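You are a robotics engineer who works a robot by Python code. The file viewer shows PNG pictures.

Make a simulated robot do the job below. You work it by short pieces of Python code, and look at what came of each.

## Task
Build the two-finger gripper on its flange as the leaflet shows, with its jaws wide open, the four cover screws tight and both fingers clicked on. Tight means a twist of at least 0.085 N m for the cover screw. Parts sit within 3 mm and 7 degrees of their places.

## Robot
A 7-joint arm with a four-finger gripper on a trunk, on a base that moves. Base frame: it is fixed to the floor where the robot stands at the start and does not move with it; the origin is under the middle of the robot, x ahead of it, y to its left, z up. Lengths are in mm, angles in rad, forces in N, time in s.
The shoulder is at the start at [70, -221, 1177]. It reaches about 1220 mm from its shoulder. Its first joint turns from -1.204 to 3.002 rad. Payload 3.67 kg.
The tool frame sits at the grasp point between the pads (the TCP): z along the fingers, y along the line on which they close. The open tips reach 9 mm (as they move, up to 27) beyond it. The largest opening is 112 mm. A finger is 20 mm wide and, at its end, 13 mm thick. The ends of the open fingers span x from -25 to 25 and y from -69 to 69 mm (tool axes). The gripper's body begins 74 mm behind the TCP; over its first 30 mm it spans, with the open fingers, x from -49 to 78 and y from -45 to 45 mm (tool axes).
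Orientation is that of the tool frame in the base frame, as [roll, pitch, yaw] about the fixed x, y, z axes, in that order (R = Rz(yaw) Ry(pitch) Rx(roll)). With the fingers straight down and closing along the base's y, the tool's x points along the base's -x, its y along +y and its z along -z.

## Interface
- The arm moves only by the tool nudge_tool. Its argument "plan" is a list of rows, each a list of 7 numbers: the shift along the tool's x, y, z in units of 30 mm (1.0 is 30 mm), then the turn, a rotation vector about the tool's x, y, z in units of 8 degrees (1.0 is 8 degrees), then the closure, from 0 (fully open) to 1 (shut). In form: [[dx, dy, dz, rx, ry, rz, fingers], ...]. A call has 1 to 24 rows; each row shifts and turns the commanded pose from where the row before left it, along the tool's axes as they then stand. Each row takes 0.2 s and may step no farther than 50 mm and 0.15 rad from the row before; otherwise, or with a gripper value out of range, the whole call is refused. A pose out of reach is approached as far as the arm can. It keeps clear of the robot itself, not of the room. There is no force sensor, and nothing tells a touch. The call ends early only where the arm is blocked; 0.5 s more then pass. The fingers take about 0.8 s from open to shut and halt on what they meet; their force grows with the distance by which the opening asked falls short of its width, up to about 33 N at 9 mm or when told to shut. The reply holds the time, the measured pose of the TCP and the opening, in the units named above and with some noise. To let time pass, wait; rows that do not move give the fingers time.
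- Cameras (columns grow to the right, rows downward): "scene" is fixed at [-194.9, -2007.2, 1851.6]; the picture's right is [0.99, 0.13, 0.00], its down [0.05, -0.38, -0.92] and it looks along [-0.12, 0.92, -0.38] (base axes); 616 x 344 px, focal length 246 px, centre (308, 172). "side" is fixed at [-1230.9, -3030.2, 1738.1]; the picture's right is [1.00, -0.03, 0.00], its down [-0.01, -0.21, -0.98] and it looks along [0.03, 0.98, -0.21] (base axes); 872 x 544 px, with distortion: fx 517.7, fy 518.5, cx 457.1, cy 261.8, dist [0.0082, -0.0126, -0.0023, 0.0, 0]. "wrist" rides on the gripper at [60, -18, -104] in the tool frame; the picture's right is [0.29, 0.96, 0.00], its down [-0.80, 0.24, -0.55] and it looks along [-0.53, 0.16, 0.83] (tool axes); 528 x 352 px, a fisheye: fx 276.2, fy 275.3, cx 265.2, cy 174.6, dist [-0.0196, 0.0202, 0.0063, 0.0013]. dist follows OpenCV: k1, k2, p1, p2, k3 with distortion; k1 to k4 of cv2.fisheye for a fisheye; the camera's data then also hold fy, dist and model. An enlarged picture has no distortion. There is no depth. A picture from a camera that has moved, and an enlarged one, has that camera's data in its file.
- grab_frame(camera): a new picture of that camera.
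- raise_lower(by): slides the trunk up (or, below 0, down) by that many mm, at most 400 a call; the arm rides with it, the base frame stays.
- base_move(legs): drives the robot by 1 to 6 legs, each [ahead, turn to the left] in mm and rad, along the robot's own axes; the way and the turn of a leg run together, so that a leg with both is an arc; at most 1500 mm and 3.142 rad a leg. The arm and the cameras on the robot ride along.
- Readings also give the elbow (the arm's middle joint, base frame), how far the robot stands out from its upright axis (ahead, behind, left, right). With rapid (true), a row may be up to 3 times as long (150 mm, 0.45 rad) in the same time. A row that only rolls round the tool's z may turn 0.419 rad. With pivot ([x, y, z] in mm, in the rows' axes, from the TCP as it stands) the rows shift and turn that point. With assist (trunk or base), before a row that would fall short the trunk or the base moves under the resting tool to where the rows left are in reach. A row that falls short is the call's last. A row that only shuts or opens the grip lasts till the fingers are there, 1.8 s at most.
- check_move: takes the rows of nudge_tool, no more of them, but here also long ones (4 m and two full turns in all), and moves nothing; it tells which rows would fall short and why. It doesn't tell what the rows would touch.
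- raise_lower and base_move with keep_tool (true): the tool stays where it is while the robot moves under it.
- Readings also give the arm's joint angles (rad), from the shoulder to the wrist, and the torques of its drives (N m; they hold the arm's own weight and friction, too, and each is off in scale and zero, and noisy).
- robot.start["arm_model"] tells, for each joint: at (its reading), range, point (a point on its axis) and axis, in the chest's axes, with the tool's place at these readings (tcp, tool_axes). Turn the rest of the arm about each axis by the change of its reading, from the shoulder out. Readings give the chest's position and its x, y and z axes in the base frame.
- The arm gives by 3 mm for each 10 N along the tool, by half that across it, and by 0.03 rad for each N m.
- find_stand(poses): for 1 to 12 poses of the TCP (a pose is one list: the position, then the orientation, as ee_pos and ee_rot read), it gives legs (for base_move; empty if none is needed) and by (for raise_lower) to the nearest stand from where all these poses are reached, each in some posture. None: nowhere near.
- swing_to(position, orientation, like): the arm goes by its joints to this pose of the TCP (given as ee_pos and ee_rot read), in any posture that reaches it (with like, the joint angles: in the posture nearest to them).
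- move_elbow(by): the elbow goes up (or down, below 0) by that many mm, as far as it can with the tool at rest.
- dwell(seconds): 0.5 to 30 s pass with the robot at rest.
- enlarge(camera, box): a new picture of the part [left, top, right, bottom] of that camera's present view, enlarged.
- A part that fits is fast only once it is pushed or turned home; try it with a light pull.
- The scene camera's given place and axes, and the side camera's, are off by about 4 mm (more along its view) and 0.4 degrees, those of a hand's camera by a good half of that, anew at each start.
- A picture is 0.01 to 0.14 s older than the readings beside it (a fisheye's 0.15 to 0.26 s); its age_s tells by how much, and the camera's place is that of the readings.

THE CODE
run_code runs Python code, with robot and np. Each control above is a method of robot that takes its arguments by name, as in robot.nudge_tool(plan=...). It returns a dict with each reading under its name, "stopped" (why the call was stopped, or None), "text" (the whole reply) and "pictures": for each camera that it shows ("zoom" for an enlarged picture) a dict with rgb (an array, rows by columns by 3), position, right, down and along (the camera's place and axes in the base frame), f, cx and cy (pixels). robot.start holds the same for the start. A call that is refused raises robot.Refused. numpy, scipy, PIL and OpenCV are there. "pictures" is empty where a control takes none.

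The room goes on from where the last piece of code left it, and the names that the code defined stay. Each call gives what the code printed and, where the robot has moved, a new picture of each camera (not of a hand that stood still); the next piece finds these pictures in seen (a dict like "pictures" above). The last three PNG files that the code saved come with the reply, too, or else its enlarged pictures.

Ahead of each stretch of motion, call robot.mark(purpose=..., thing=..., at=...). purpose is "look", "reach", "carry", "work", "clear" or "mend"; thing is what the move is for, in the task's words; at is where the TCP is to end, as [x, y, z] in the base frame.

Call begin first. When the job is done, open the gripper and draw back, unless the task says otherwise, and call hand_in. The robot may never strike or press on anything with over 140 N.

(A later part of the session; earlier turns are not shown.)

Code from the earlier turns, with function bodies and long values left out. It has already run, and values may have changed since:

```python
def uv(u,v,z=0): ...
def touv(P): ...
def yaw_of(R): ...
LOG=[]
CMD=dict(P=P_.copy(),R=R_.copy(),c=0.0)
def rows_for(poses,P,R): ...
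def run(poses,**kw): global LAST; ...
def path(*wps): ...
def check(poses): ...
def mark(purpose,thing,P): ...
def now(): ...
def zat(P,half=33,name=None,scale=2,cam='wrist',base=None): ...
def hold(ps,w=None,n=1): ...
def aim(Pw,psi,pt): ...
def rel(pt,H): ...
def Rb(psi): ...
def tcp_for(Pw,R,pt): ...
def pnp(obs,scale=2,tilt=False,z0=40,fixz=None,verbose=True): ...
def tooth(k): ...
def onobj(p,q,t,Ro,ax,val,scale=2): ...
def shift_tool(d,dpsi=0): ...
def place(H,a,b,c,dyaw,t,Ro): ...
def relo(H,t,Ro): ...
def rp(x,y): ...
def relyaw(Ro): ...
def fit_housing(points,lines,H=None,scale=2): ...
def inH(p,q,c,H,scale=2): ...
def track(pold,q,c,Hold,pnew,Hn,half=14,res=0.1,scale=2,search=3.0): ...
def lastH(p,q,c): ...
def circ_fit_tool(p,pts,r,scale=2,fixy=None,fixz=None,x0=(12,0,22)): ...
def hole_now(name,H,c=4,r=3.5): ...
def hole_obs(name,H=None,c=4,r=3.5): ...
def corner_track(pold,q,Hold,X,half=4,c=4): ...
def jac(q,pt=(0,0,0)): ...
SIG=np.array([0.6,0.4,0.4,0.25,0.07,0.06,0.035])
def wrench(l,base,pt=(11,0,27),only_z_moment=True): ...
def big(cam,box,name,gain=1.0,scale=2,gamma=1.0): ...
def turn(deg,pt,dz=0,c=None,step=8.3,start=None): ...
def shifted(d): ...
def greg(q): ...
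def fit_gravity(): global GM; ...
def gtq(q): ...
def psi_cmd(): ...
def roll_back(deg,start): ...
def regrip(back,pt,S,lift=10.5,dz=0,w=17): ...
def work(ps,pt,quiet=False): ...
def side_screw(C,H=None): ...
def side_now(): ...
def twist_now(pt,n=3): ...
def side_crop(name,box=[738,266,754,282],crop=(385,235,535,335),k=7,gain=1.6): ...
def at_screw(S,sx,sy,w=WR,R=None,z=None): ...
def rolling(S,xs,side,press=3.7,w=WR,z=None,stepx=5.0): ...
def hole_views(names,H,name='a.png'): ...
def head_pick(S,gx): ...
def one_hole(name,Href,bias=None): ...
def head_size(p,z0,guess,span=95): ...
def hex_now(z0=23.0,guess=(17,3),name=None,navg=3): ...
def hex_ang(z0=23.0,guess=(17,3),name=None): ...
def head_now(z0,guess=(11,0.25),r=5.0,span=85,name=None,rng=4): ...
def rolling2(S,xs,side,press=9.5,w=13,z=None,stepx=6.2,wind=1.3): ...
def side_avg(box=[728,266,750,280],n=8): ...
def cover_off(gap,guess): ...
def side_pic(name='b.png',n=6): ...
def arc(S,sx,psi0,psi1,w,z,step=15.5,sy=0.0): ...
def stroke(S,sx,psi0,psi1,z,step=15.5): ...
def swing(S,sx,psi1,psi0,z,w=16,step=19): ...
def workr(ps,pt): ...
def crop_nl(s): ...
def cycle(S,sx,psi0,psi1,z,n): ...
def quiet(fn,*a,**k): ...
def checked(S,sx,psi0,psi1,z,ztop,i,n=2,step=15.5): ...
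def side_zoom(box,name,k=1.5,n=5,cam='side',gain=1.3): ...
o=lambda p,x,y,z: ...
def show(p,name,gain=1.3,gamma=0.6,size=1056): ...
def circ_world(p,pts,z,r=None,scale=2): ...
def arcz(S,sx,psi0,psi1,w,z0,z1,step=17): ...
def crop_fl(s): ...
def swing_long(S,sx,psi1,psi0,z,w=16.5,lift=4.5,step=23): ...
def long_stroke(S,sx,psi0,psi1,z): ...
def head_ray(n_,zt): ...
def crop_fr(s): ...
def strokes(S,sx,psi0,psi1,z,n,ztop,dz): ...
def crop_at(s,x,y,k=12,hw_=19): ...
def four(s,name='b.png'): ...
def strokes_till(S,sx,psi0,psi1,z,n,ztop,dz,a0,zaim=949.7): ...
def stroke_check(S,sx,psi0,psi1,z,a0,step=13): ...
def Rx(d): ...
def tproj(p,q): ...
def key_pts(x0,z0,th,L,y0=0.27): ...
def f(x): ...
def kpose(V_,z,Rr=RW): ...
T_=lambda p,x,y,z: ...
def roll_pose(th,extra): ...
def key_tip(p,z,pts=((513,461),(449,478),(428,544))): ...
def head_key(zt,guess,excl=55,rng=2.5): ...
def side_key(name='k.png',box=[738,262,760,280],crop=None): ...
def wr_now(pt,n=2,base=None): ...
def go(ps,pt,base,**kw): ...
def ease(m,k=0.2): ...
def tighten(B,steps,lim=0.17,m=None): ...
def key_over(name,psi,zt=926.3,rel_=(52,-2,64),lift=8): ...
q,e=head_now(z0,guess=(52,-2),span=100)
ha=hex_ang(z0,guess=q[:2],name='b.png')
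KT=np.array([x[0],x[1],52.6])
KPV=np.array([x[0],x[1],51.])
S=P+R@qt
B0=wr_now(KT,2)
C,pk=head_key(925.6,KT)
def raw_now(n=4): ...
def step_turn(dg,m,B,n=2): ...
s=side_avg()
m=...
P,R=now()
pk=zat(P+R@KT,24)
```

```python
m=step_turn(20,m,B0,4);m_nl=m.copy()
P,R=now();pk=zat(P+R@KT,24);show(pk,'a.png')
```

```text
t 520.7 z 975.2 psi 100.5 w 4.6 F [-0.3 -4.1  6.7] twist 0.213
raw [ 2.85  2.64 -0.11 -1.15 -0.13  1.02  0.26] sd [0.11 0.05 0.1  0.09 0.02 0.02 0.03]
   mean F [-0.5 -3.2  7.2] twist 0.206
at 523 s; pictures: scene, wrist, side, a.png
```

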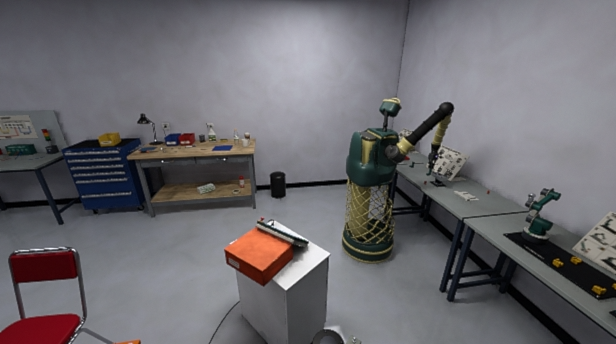

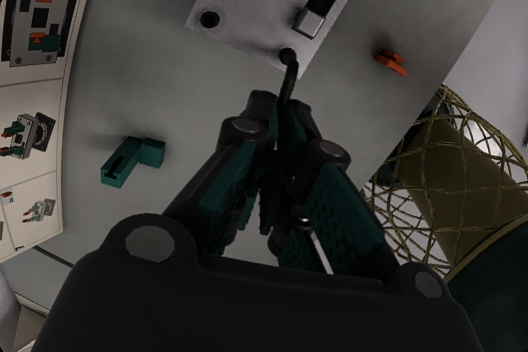

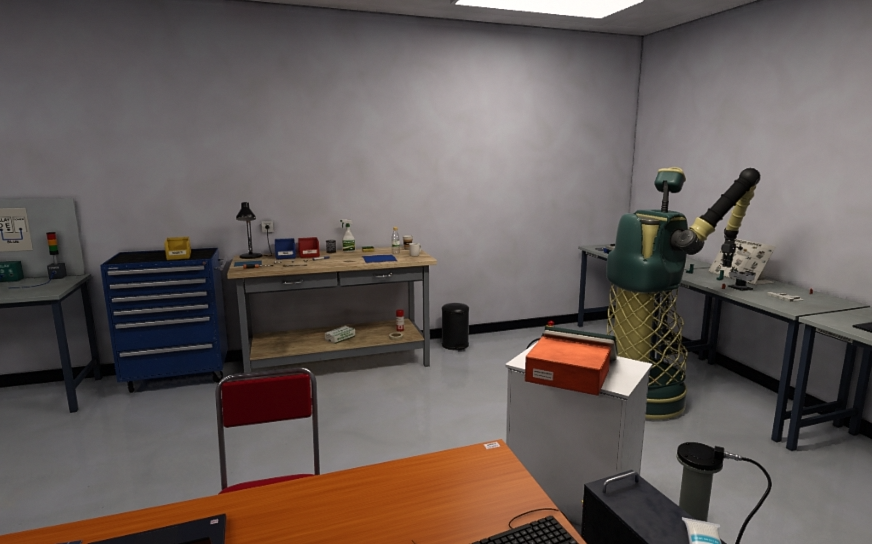

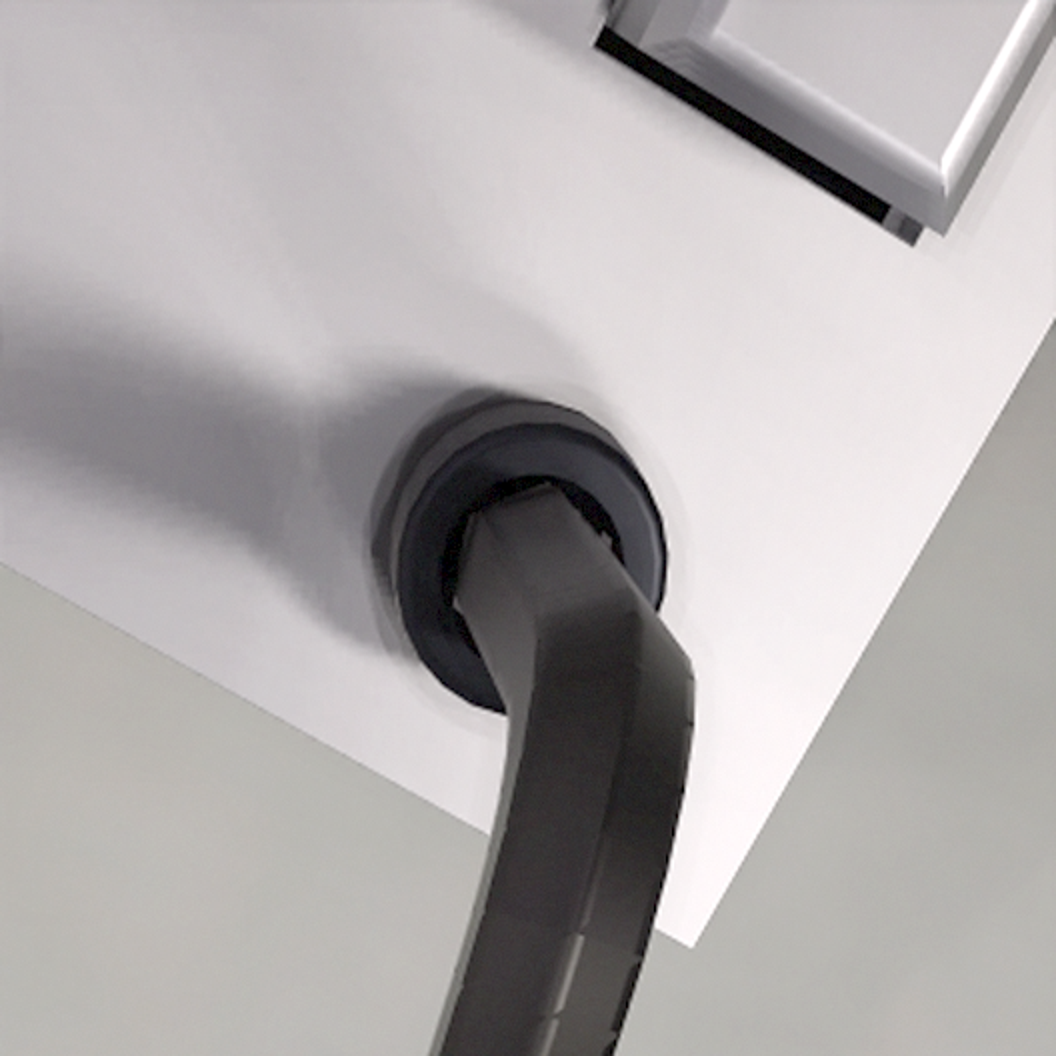

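```python
def key_out(m,lift=12):
    ps=turn(-3.5,KPV,start=ease(m));P,R,c=ps[-1]
    mark('clear','hex key out of the screw',P+[0,0,lift])
    ps+=[(P+[0,0,lift*0.35],R,c),(P+[0,0,lift],R,c)]
    return go(hold(ps),KT,B0)
m1=key_out(m)
B1,d1=raw_now(3);print('free',(B1-B0).round(3),'loaded-free',(m_nl+B0-B1).round(3))
P,R=now();pk=zat(P+R@KT,24);show(pk,'a.png')
```

```text
t 523.9 z 987.3 psi 103.7 w 4.6 F [-0.7  0.8  6. ] twist -0.029
raw [ 1.84  1.49  1.79 -1.24 -0.03  0.08 -0.02] sd [0.17 0.1  0.05 0.12 0.02 0.02 0.01]
free [-0.55  0.66  5.34 -0.04] loaded-free [-0.   -3.9   1.84  0.24]
at 525 s; pictures: scene, wrist, side, a.png
```

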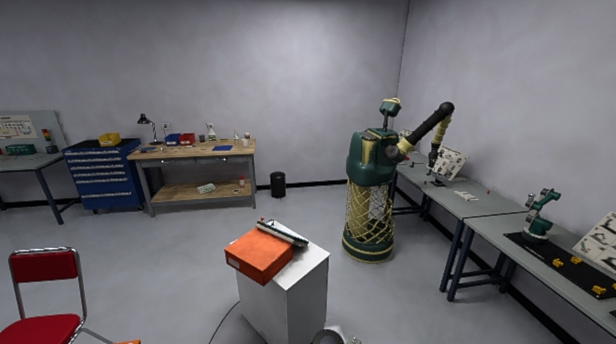

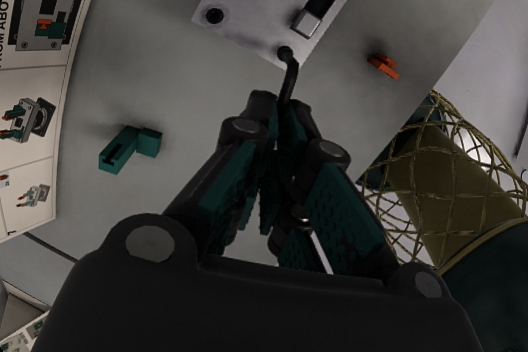

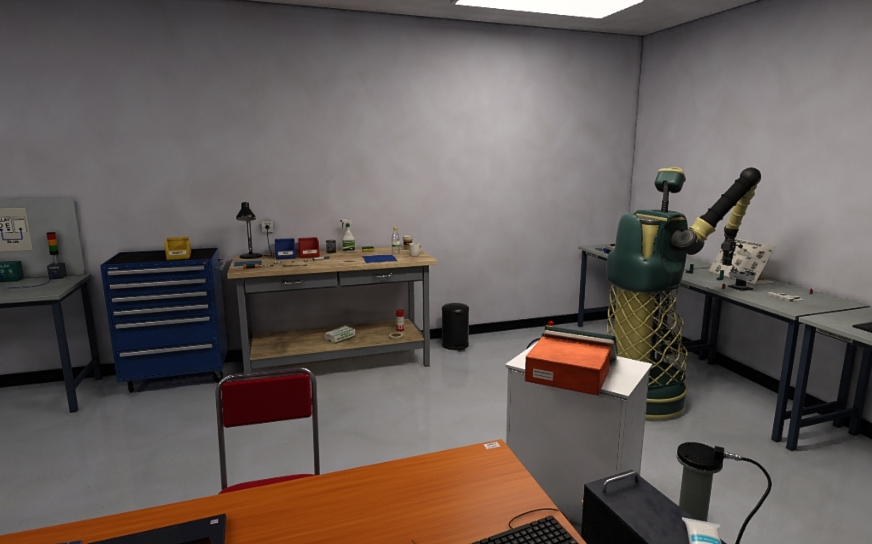

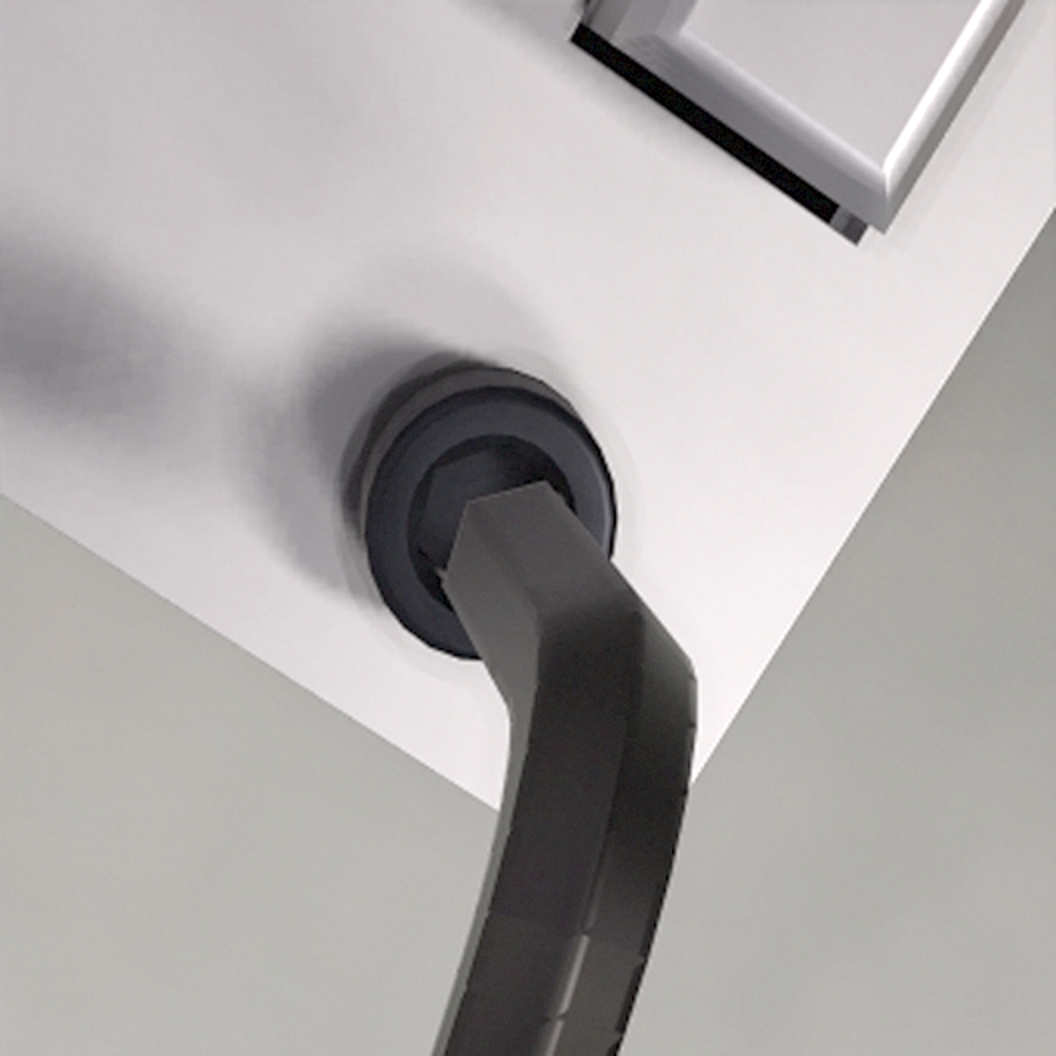

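```python
def approach(name,psi,zt=926.3):
    global pk,q,S,ha
    ps=hold(key_over(name,psi,zt),n=2)
    print('lowest tip',min((P+R@KT)[2] for P,R,c in ps).round(1))
    t=robot.check_move(plan=rows_for(ps,CMD['P'],CMD['R']))['text'];print(t)
    if 'every row' not in t: return
    quiet(run,ps,rapid=True)
    robot.dwell(seconds=0.5)
    P,R=now();z0=P[2]-zt
    q,e=head_now(z0,guess=(52,-2),span=100)
    S=P+R@q;print(touv(S))
    ha=hex_ang(z0,guess=q[:2],name='b.png')
    pk=zat(P+R@np.array([47,0,58]),28);show(pk,'a.png')
P,R=now();print(touv(P-CMD['P']));CMD['P']=CMD['P']+0
OFF=uv(-2.2,2.4,0)
approach('fl',-16.1)
```

```text
[-0.74  3.23  0.24]
lowest tip 937.7
every row is in reach
t 529.0 cam-tcp [941.18 137.5  990.72] yaw 1.73 err [-1.68  3.09  0.42] rot err(deg) [ 0.05 -0.02 -0.17] ee-cam [-1.29 -0.64 -0.02] w 4.6 stopped None
head (tool) [51.98 -2.54 64.29] fit 0.103
[890.56 149.78 926.32]
head (tool) [52.   -2.53 64.29] fit 0.079
hex tool 58.9  world(cw) 57.3  strength 0.045
at 529 s; pictures: scene, wrist, side, b.png, a.png
```

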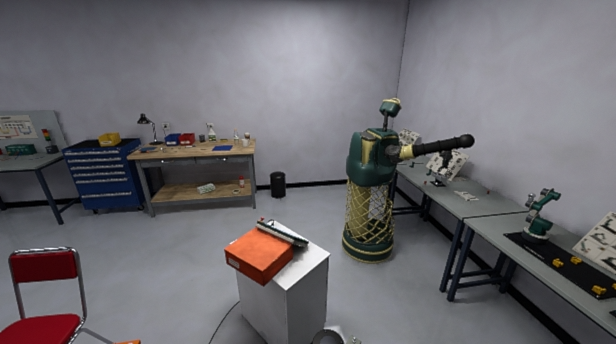

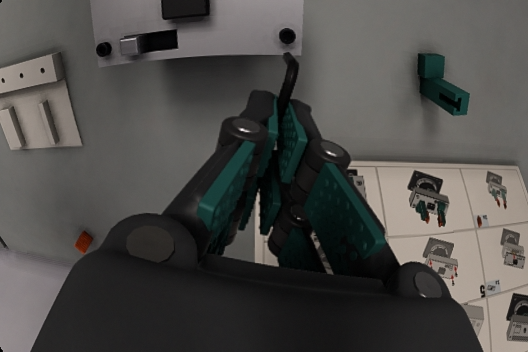

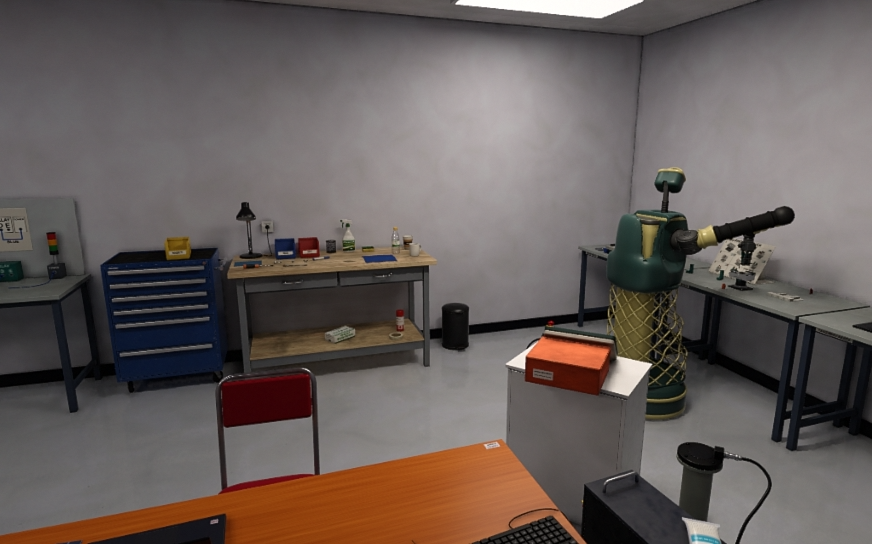

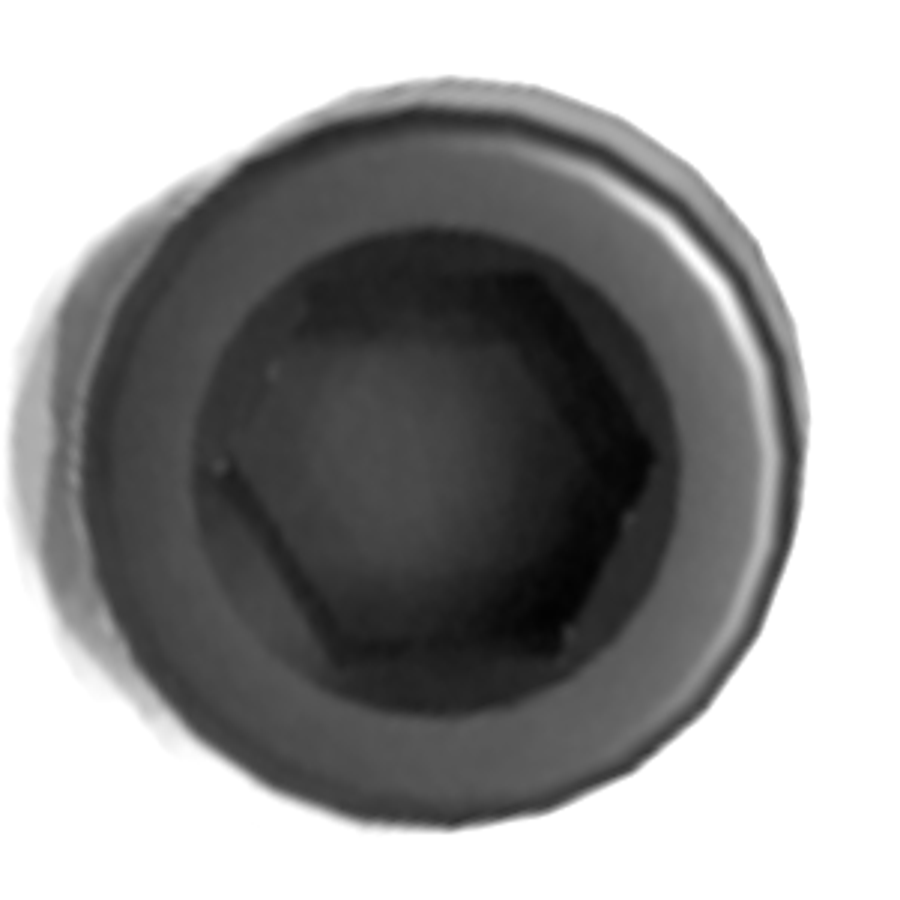

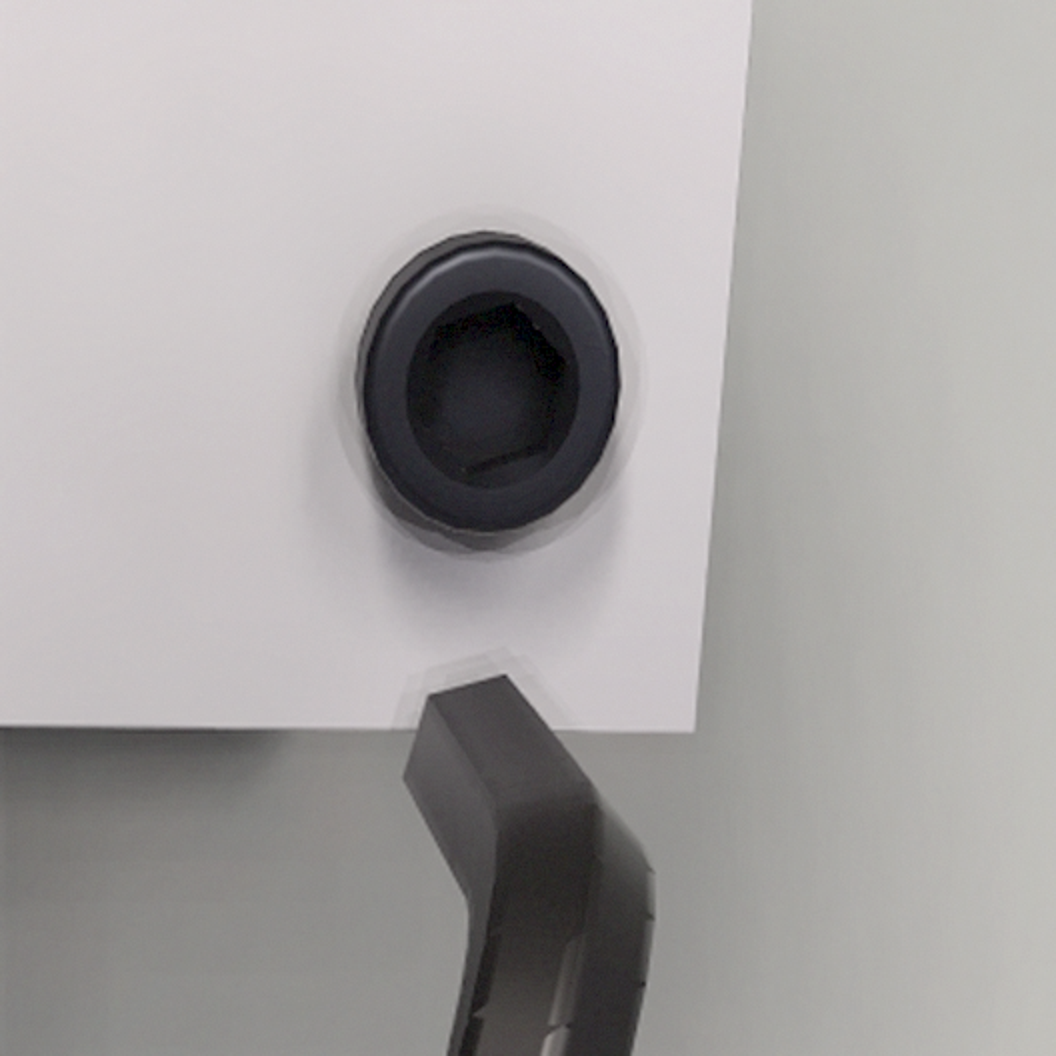

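```python
def hover_key(name,pts,hex_tool,dq=(-0.17,0.28),ztip=928.3):
    global KT,KPV,B0,pk,C
    x=key_tip(pk,52.6,pts=pts)
    KT=np.array([x[0],x[1],52.6]);KPV=np.array([x[0],x[1],51.])
    P,R=now();S=P+R@(q+[dq[0],dq[1],0])
    dy=(0.5-hex_tool+30)%60-30;print('yaw change',dy)
    tg=aim(np.r_[S[:2],ztip],yaw_of(R)+dy,KT);mark('work',name,tg['P'])
    ps=hold(path(dict(P=(CMD['P']+tg['P'])/2+[0,0,1.5],R=tg['R']),dict(P=tg['P'])),n=2)
    quiet(run,ps);B0=wr_now(KT,2)
    C,pk=head_key(925.6,KT);show(pk,'a.png')
hover_key('far-left cover screw',((506,674),(428,695),(403,777)),58.4)
```

```text
52.6 [41.17 -0.04] ang 0.1 scale 0.998
yaw change 2.1000000000000014
t 530.4 cam-tcp [930.81 138.94 979.78] yaw 3.58 err [-1.6   2.2  -0.81] rot err(deg) [ 0.07  0.11 -0.42] ee-cam [-0.3  -0.19  0.42] w 4.6 stopped None
   F [-0.1  0.   0.6] twist -0.023
head under key [41.7   0.34 54.29] r 4.81 fit 0.087 off [0.53 0.37]
at 531 s; pictures: scene, wrist, side, a.png
```

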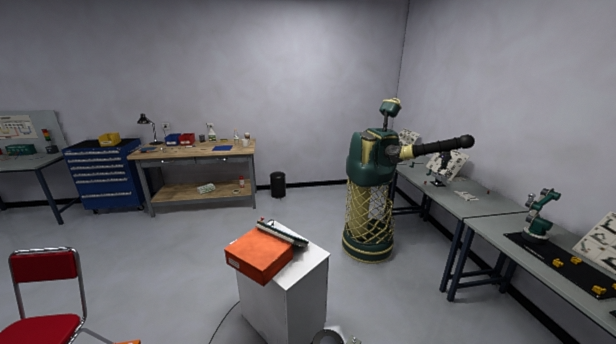

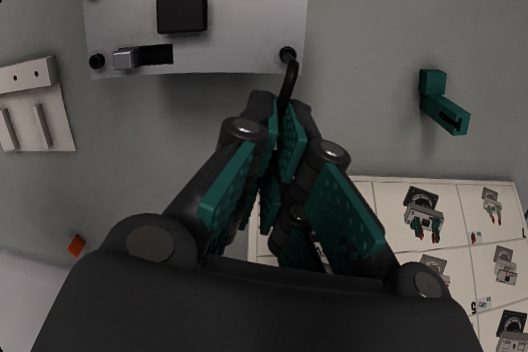

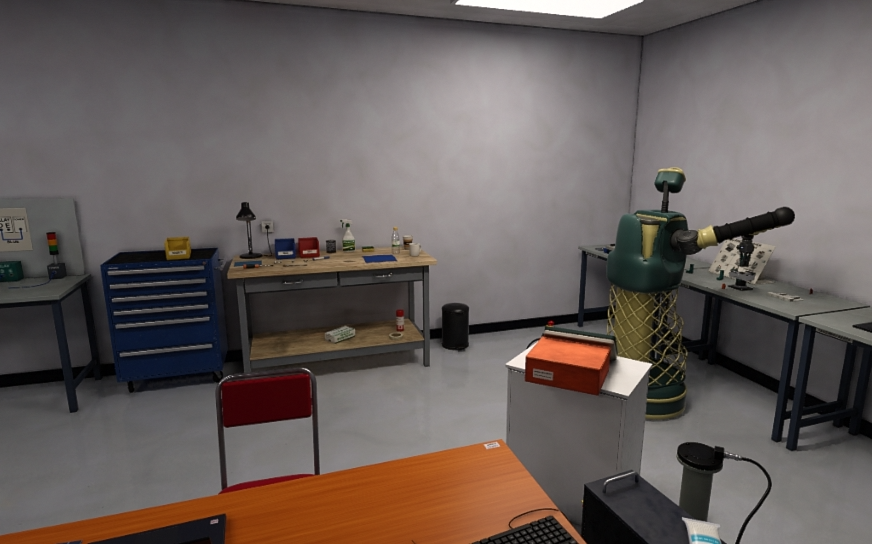

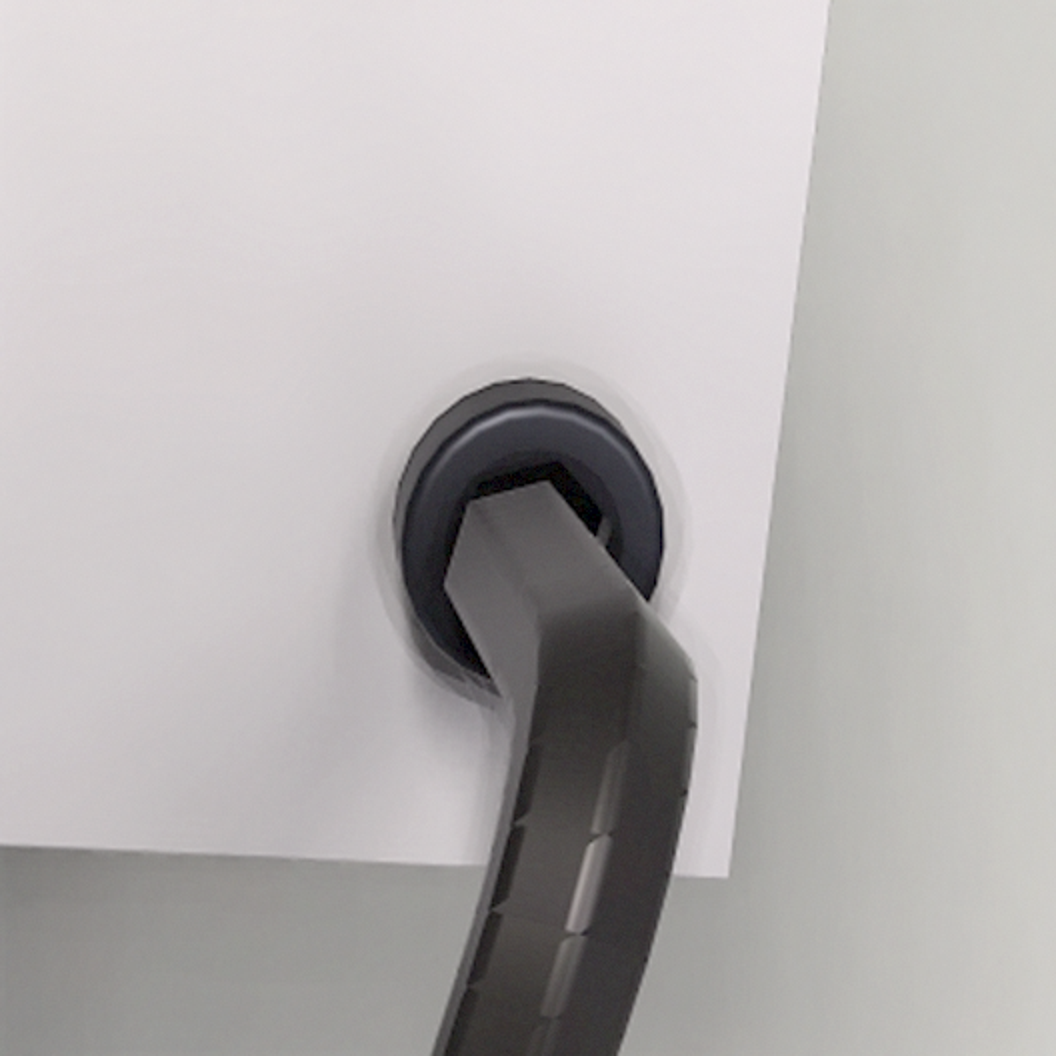

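```python
def key_in(off,dz=4.4):
    global pk
    t1=shift_tool([off[0],off[1],0.5],0.0)
    ps=path(dict(P=t1['P'],R=t1['R']),dict(P=t1['P']-[0,0,dz-0.5],step=2.0,ease=False))
    m=go(hold(ps),KT,B0)
    P,R=now();pk=zat(P+R@KT,24);show(pk,'a.png');return m
m=key_in([0.5,0.36])
```

```text
t 532.2 z 975.7 psi -14.3 w 4.6 F [-1.5  1.8 -0.6] twist -0.002
at 532 s; pictures: scene, wrist, side, a.png
```

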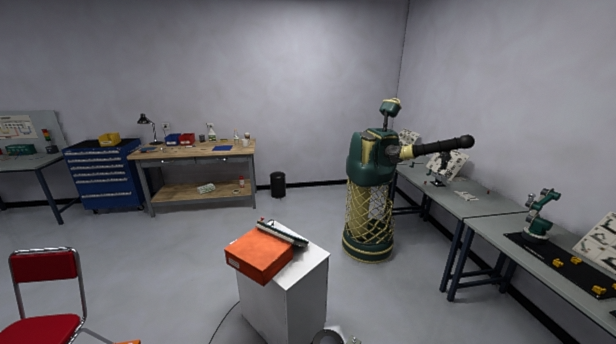

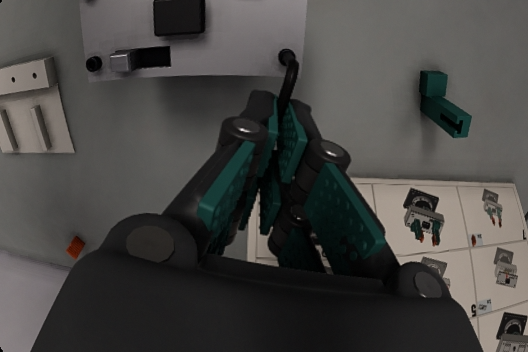

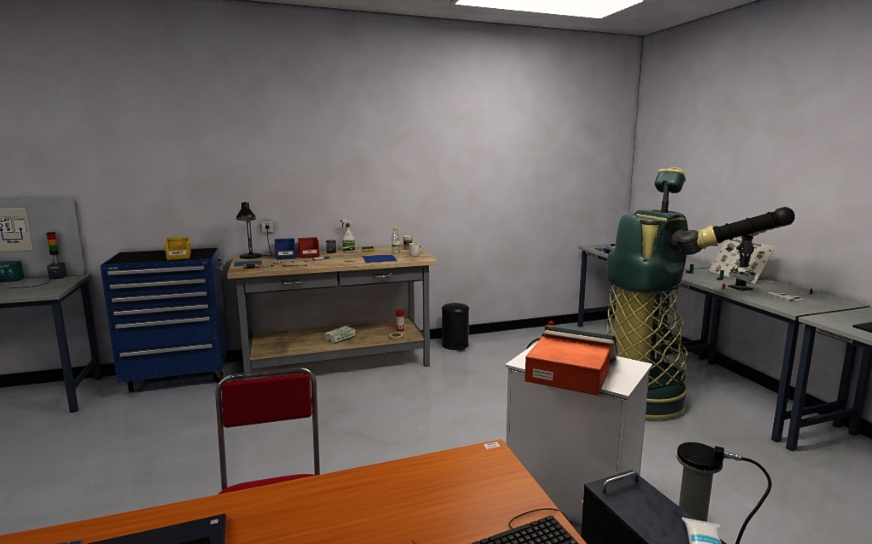

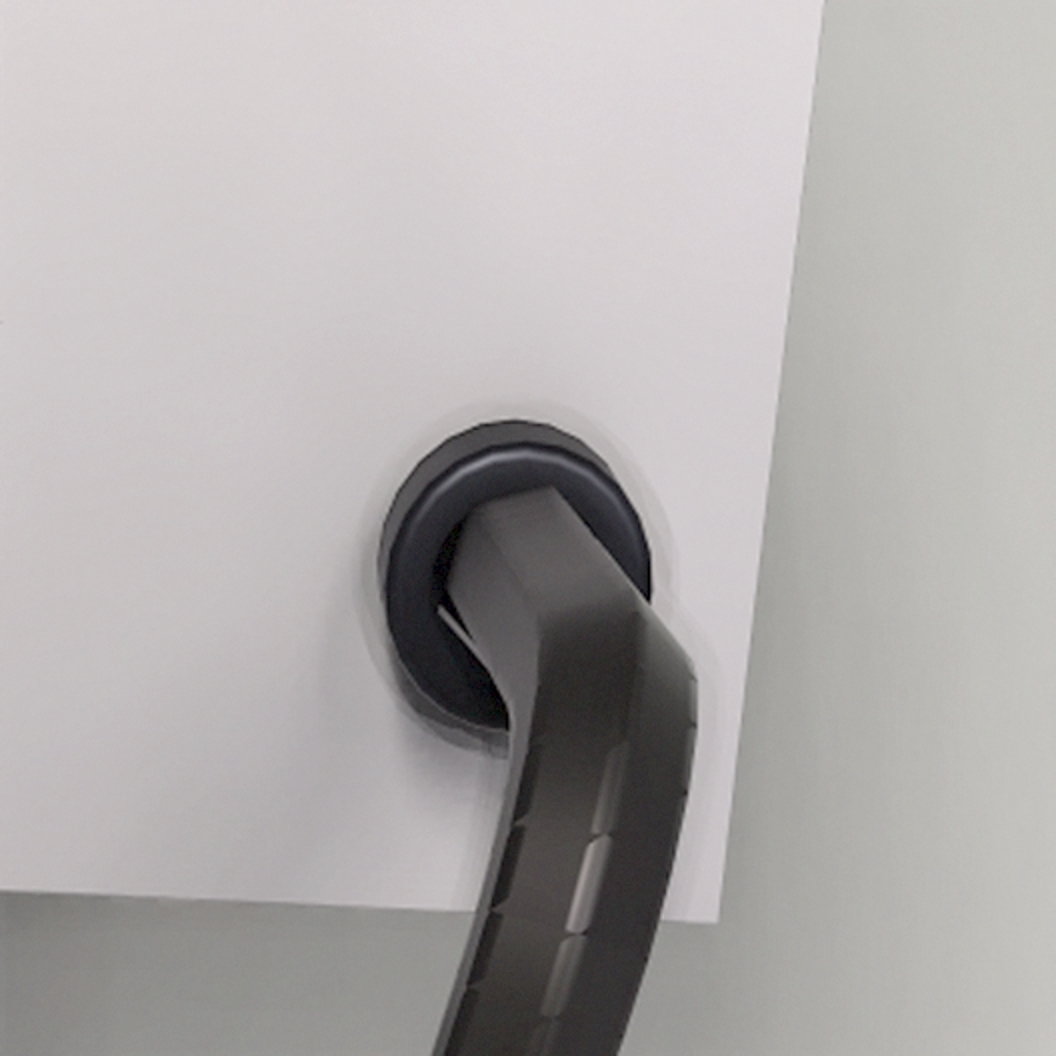

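```python
m=wr_now(KT,1,B0)
P,R=now();pk=zat(P+R@KT,24);show(pk,'a.png');print(touv(P))
s=side_pic('b.png')
```

```text
F [-1.2  1.3 -1. ] twist 0.056
[930.94 139.01 975.79]
at 533 s; pictures: scene, wrist, side, a.png, b.png
```

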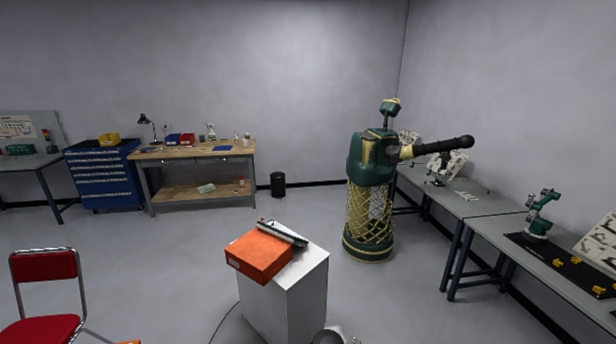

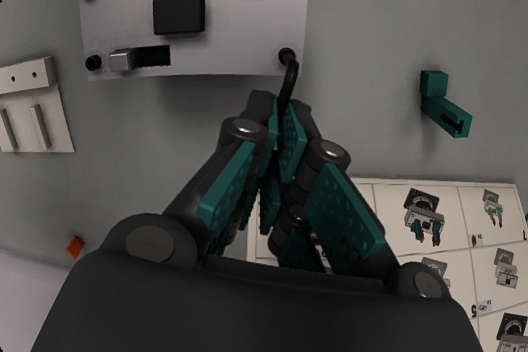

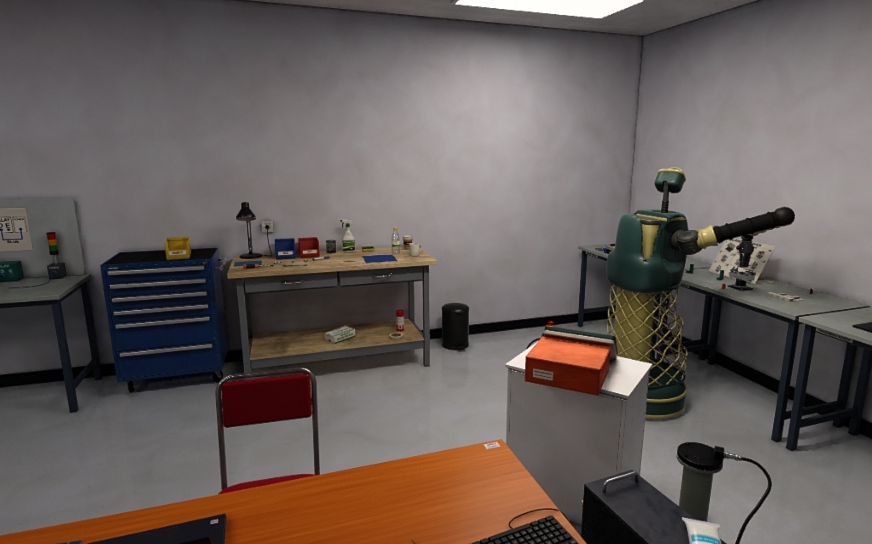

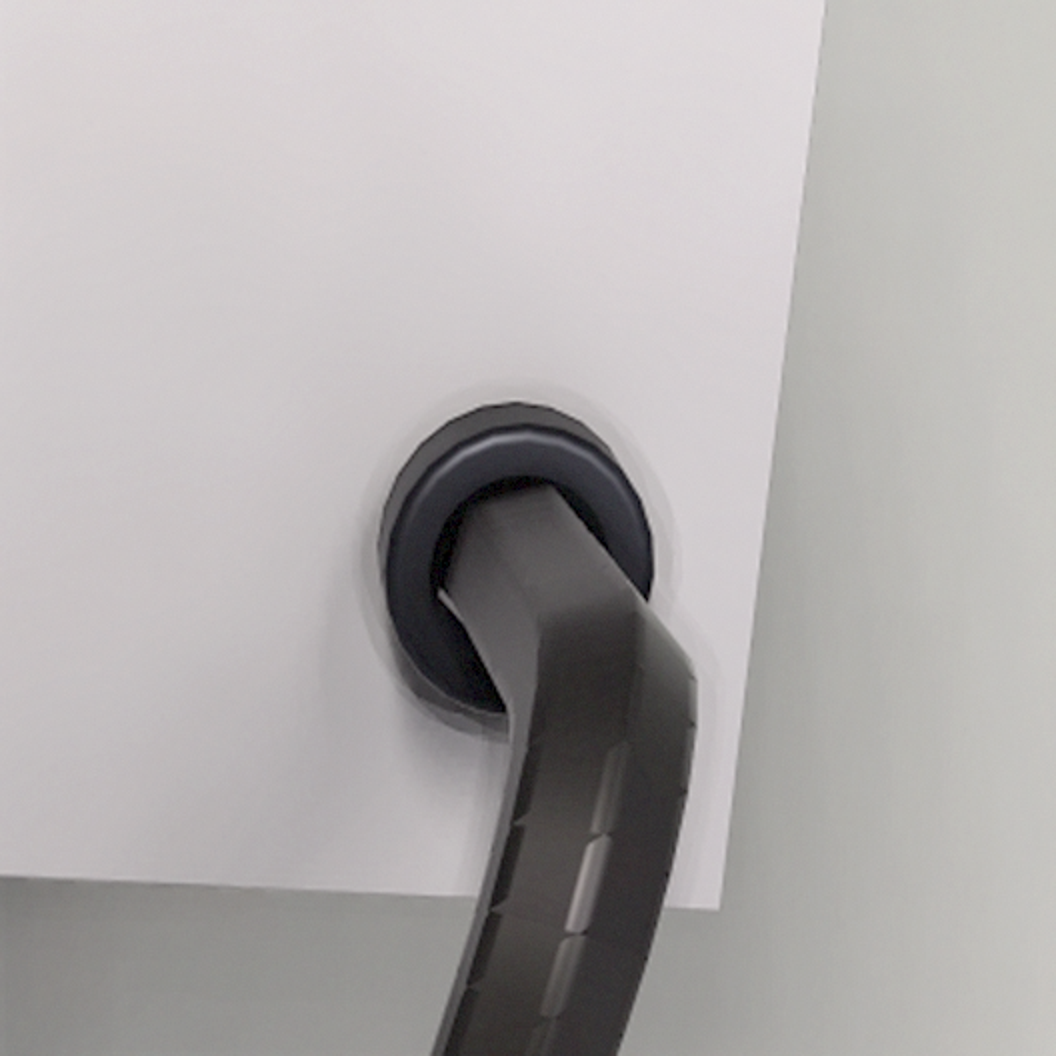

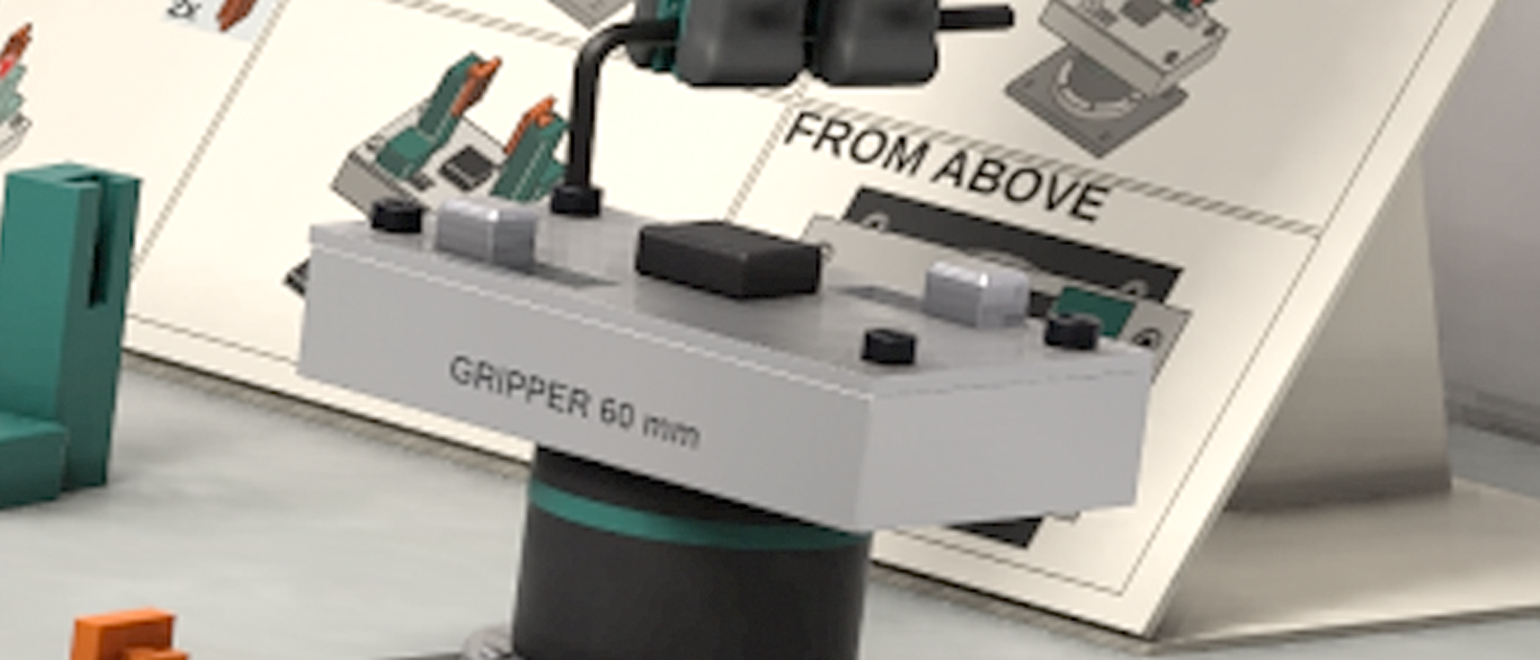

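```python
m=go(hold(turn(48,KPV,dz=-0.9,start=ease(m))),KT,B0)
m=go(hold(turn(48,KPV,start=ease(m))),KT,B0)
tot=96
for dg in (32,24,24,16,16):
    m=step_turn(dg,m,B0,2);tot+=dg
    if m[3]>0.16 or np.hypot(m[0],m[1])>6: break
print(tot)
P,R=now();pk=zat(P+R@KT,24);show(pk,'a.png')
```

```text
t 534.3 z 976.6 psi -62.2 w 4.6 F [ 0.3  1.6 -1.6] twist -0.033
t 535.8 z 976.0 psi -110.4 w 4.6 F [ 0.8  3.6 -2.7] twist 0.079
t 536.9 z 976.4 psi -141.8 w 4.6 F [0.2 1.3 0.3] twist 0.241
raw [ 0.8  -1.85  1.14 -0.67  0.03 -0.32  0.08] sd [0.07 0.32 0.15 0.08 0.02 0.01 0.  ]
   mean F [0.4 1.1 0.5] twist 0.160
128
at 538 s; pictures: scene, wrist, side, a.png
```

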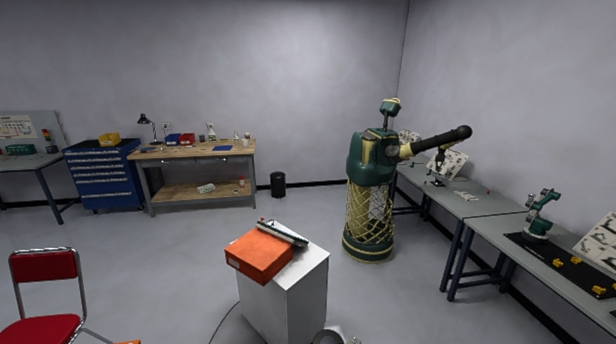

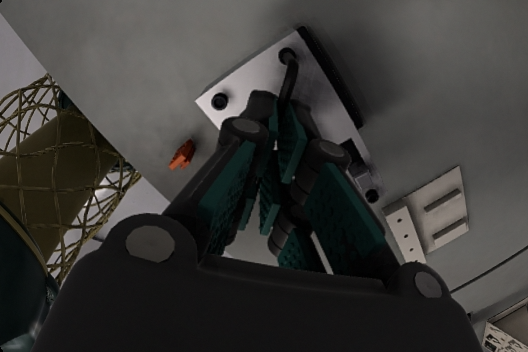

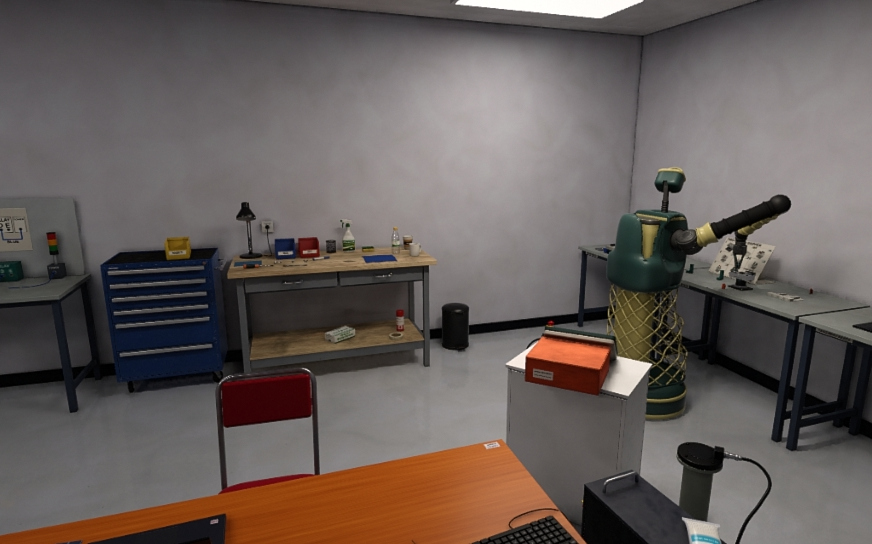

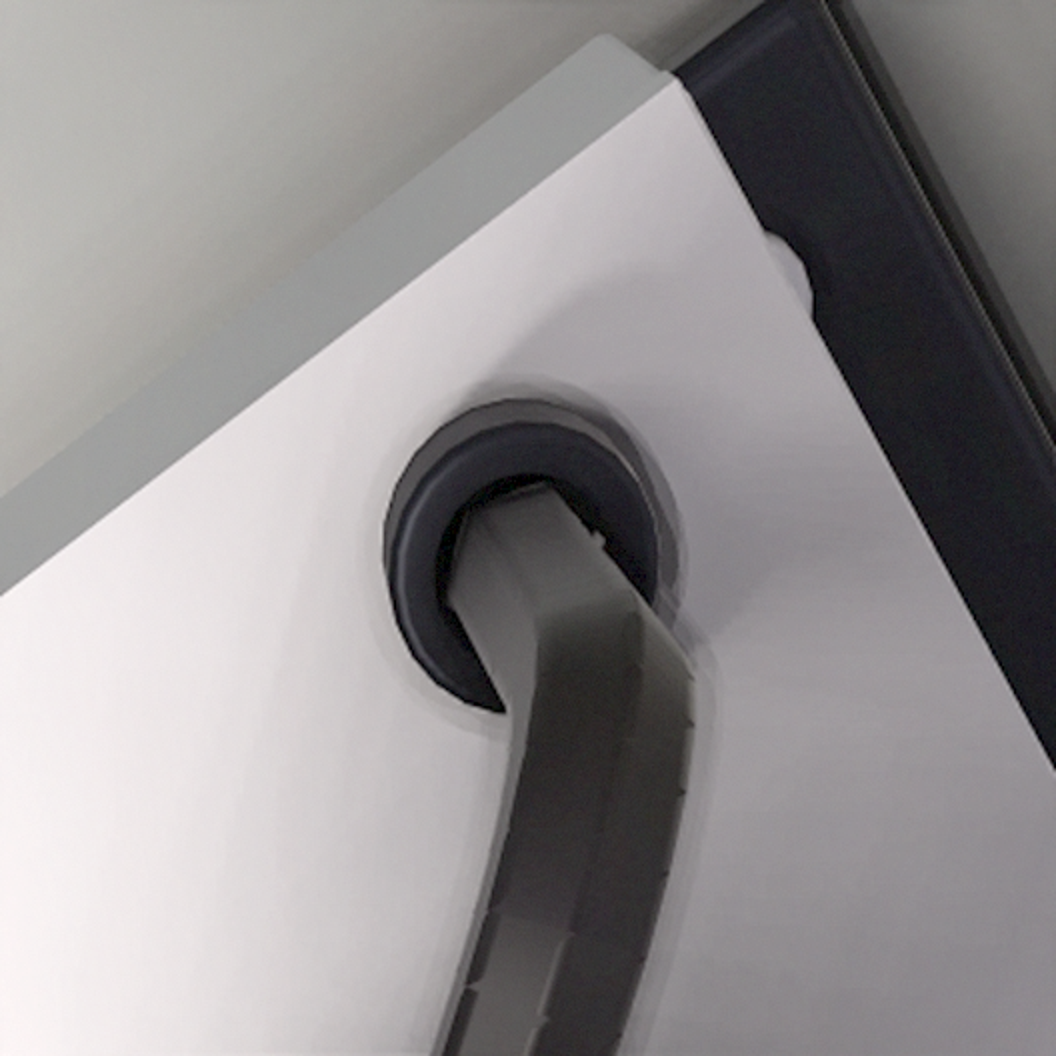

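```python
m=step_turn(20,m,B0,3)
if m[3]<0.16: m=step_turn(16,m,B0,3)
m_fl=m.copy()
P,R=now();pk=zat(P+R@KT,24);show(pk,'a.png',size=500)
```

```text
t 538.9 z 977.0 psi -161.8 w 4.6 F [ 3.   0.7 -3. ] twist 0.326
raw [-0.16 -1.91 -0.14 -1.82 -0.43 -0.38  0.26] sd [0.26 0.15 0.09 0.04 0.01 0.02 0.04]
   mean F [ 3.1  0.7 -2.7] twist 0.276
at 540 s; pictures: scene, wrist, side, a.png
```

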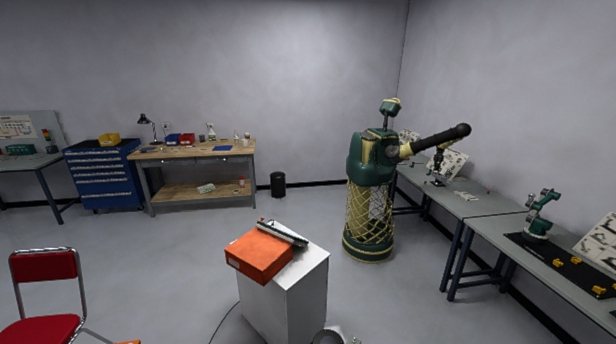

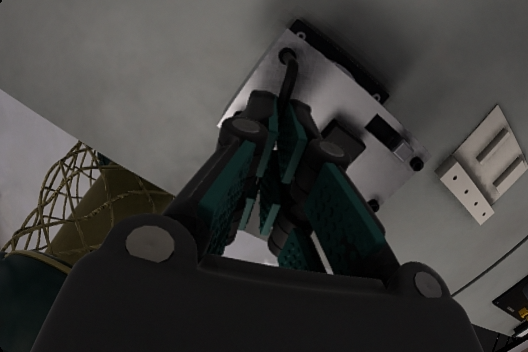

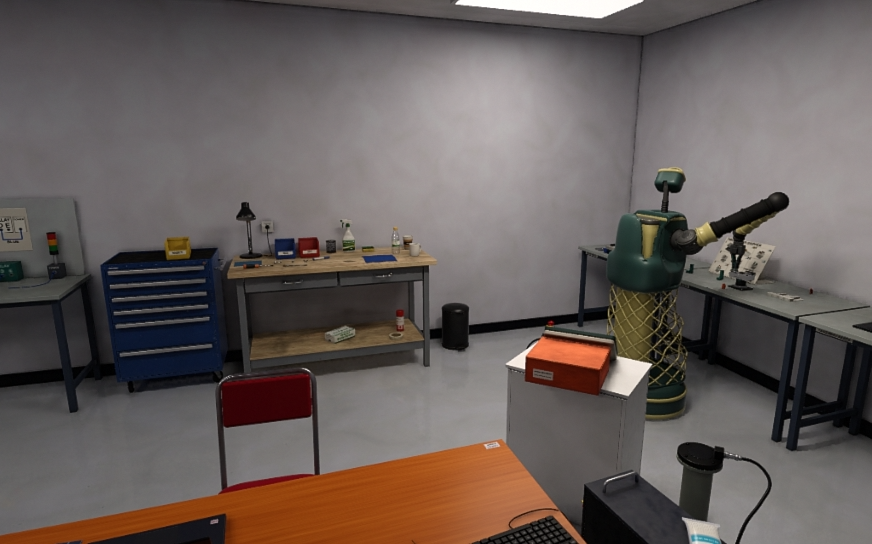

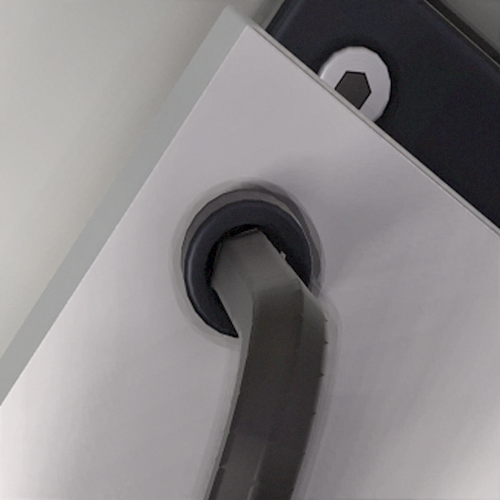

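```python
m1=key_out(m)
B1,d1=raw_now(2);print('free',(B1-B0).round(3),'loaded-free',(m_fl+B0-B1).round(3))
P,R=now();print(touv(P),touv(P-CMD['P']))
pk=zat(P+R@KT,24);show(pk,'c.png',size=500)
if P[2]>985: approach('nr',11.6,zt=926.7)
```

```text
t 541.5 z 986.3 psi -158.9 w 4.6 F [-0.3  0.   0.1] twist -0.012
raw [ 0.3  -2.13  0.21 -0.19  0.02  0.02  0.03] sd [0.03 0.07 0.08 0.02 0.04 0.03 0.03]
free [ 0.03  0.04 -0.49  0.05] loaded-free [ 3.07  0.66 -2.25  0.23]
[851.71 133.24 986.39] [-1.46  2.67 -0.9 ]
lowest tip 938.1
every row is in reach
t 545.1 cam-tcp [891.83  38.96 992.3 ] yaw 29.15 err [-1.56  1.05  1.6 ] rot err(deg) [ 0.07  0.03 -0.45] ee-cam [-0.15  0.32 -0.4 ] w 4.6 stopped None
head (tool) [52.96 -1.35 65.6 ] fit 0.078
[840.05  27.42 926.72]
head (tool) [52.92 -1.32 65.6 ] fit 0.055
hex tool 3.8  world(cw) 34.8  strength 0.018
at 546 s; pictures: scene, wrist, side, c.png, b.png, a.png
```

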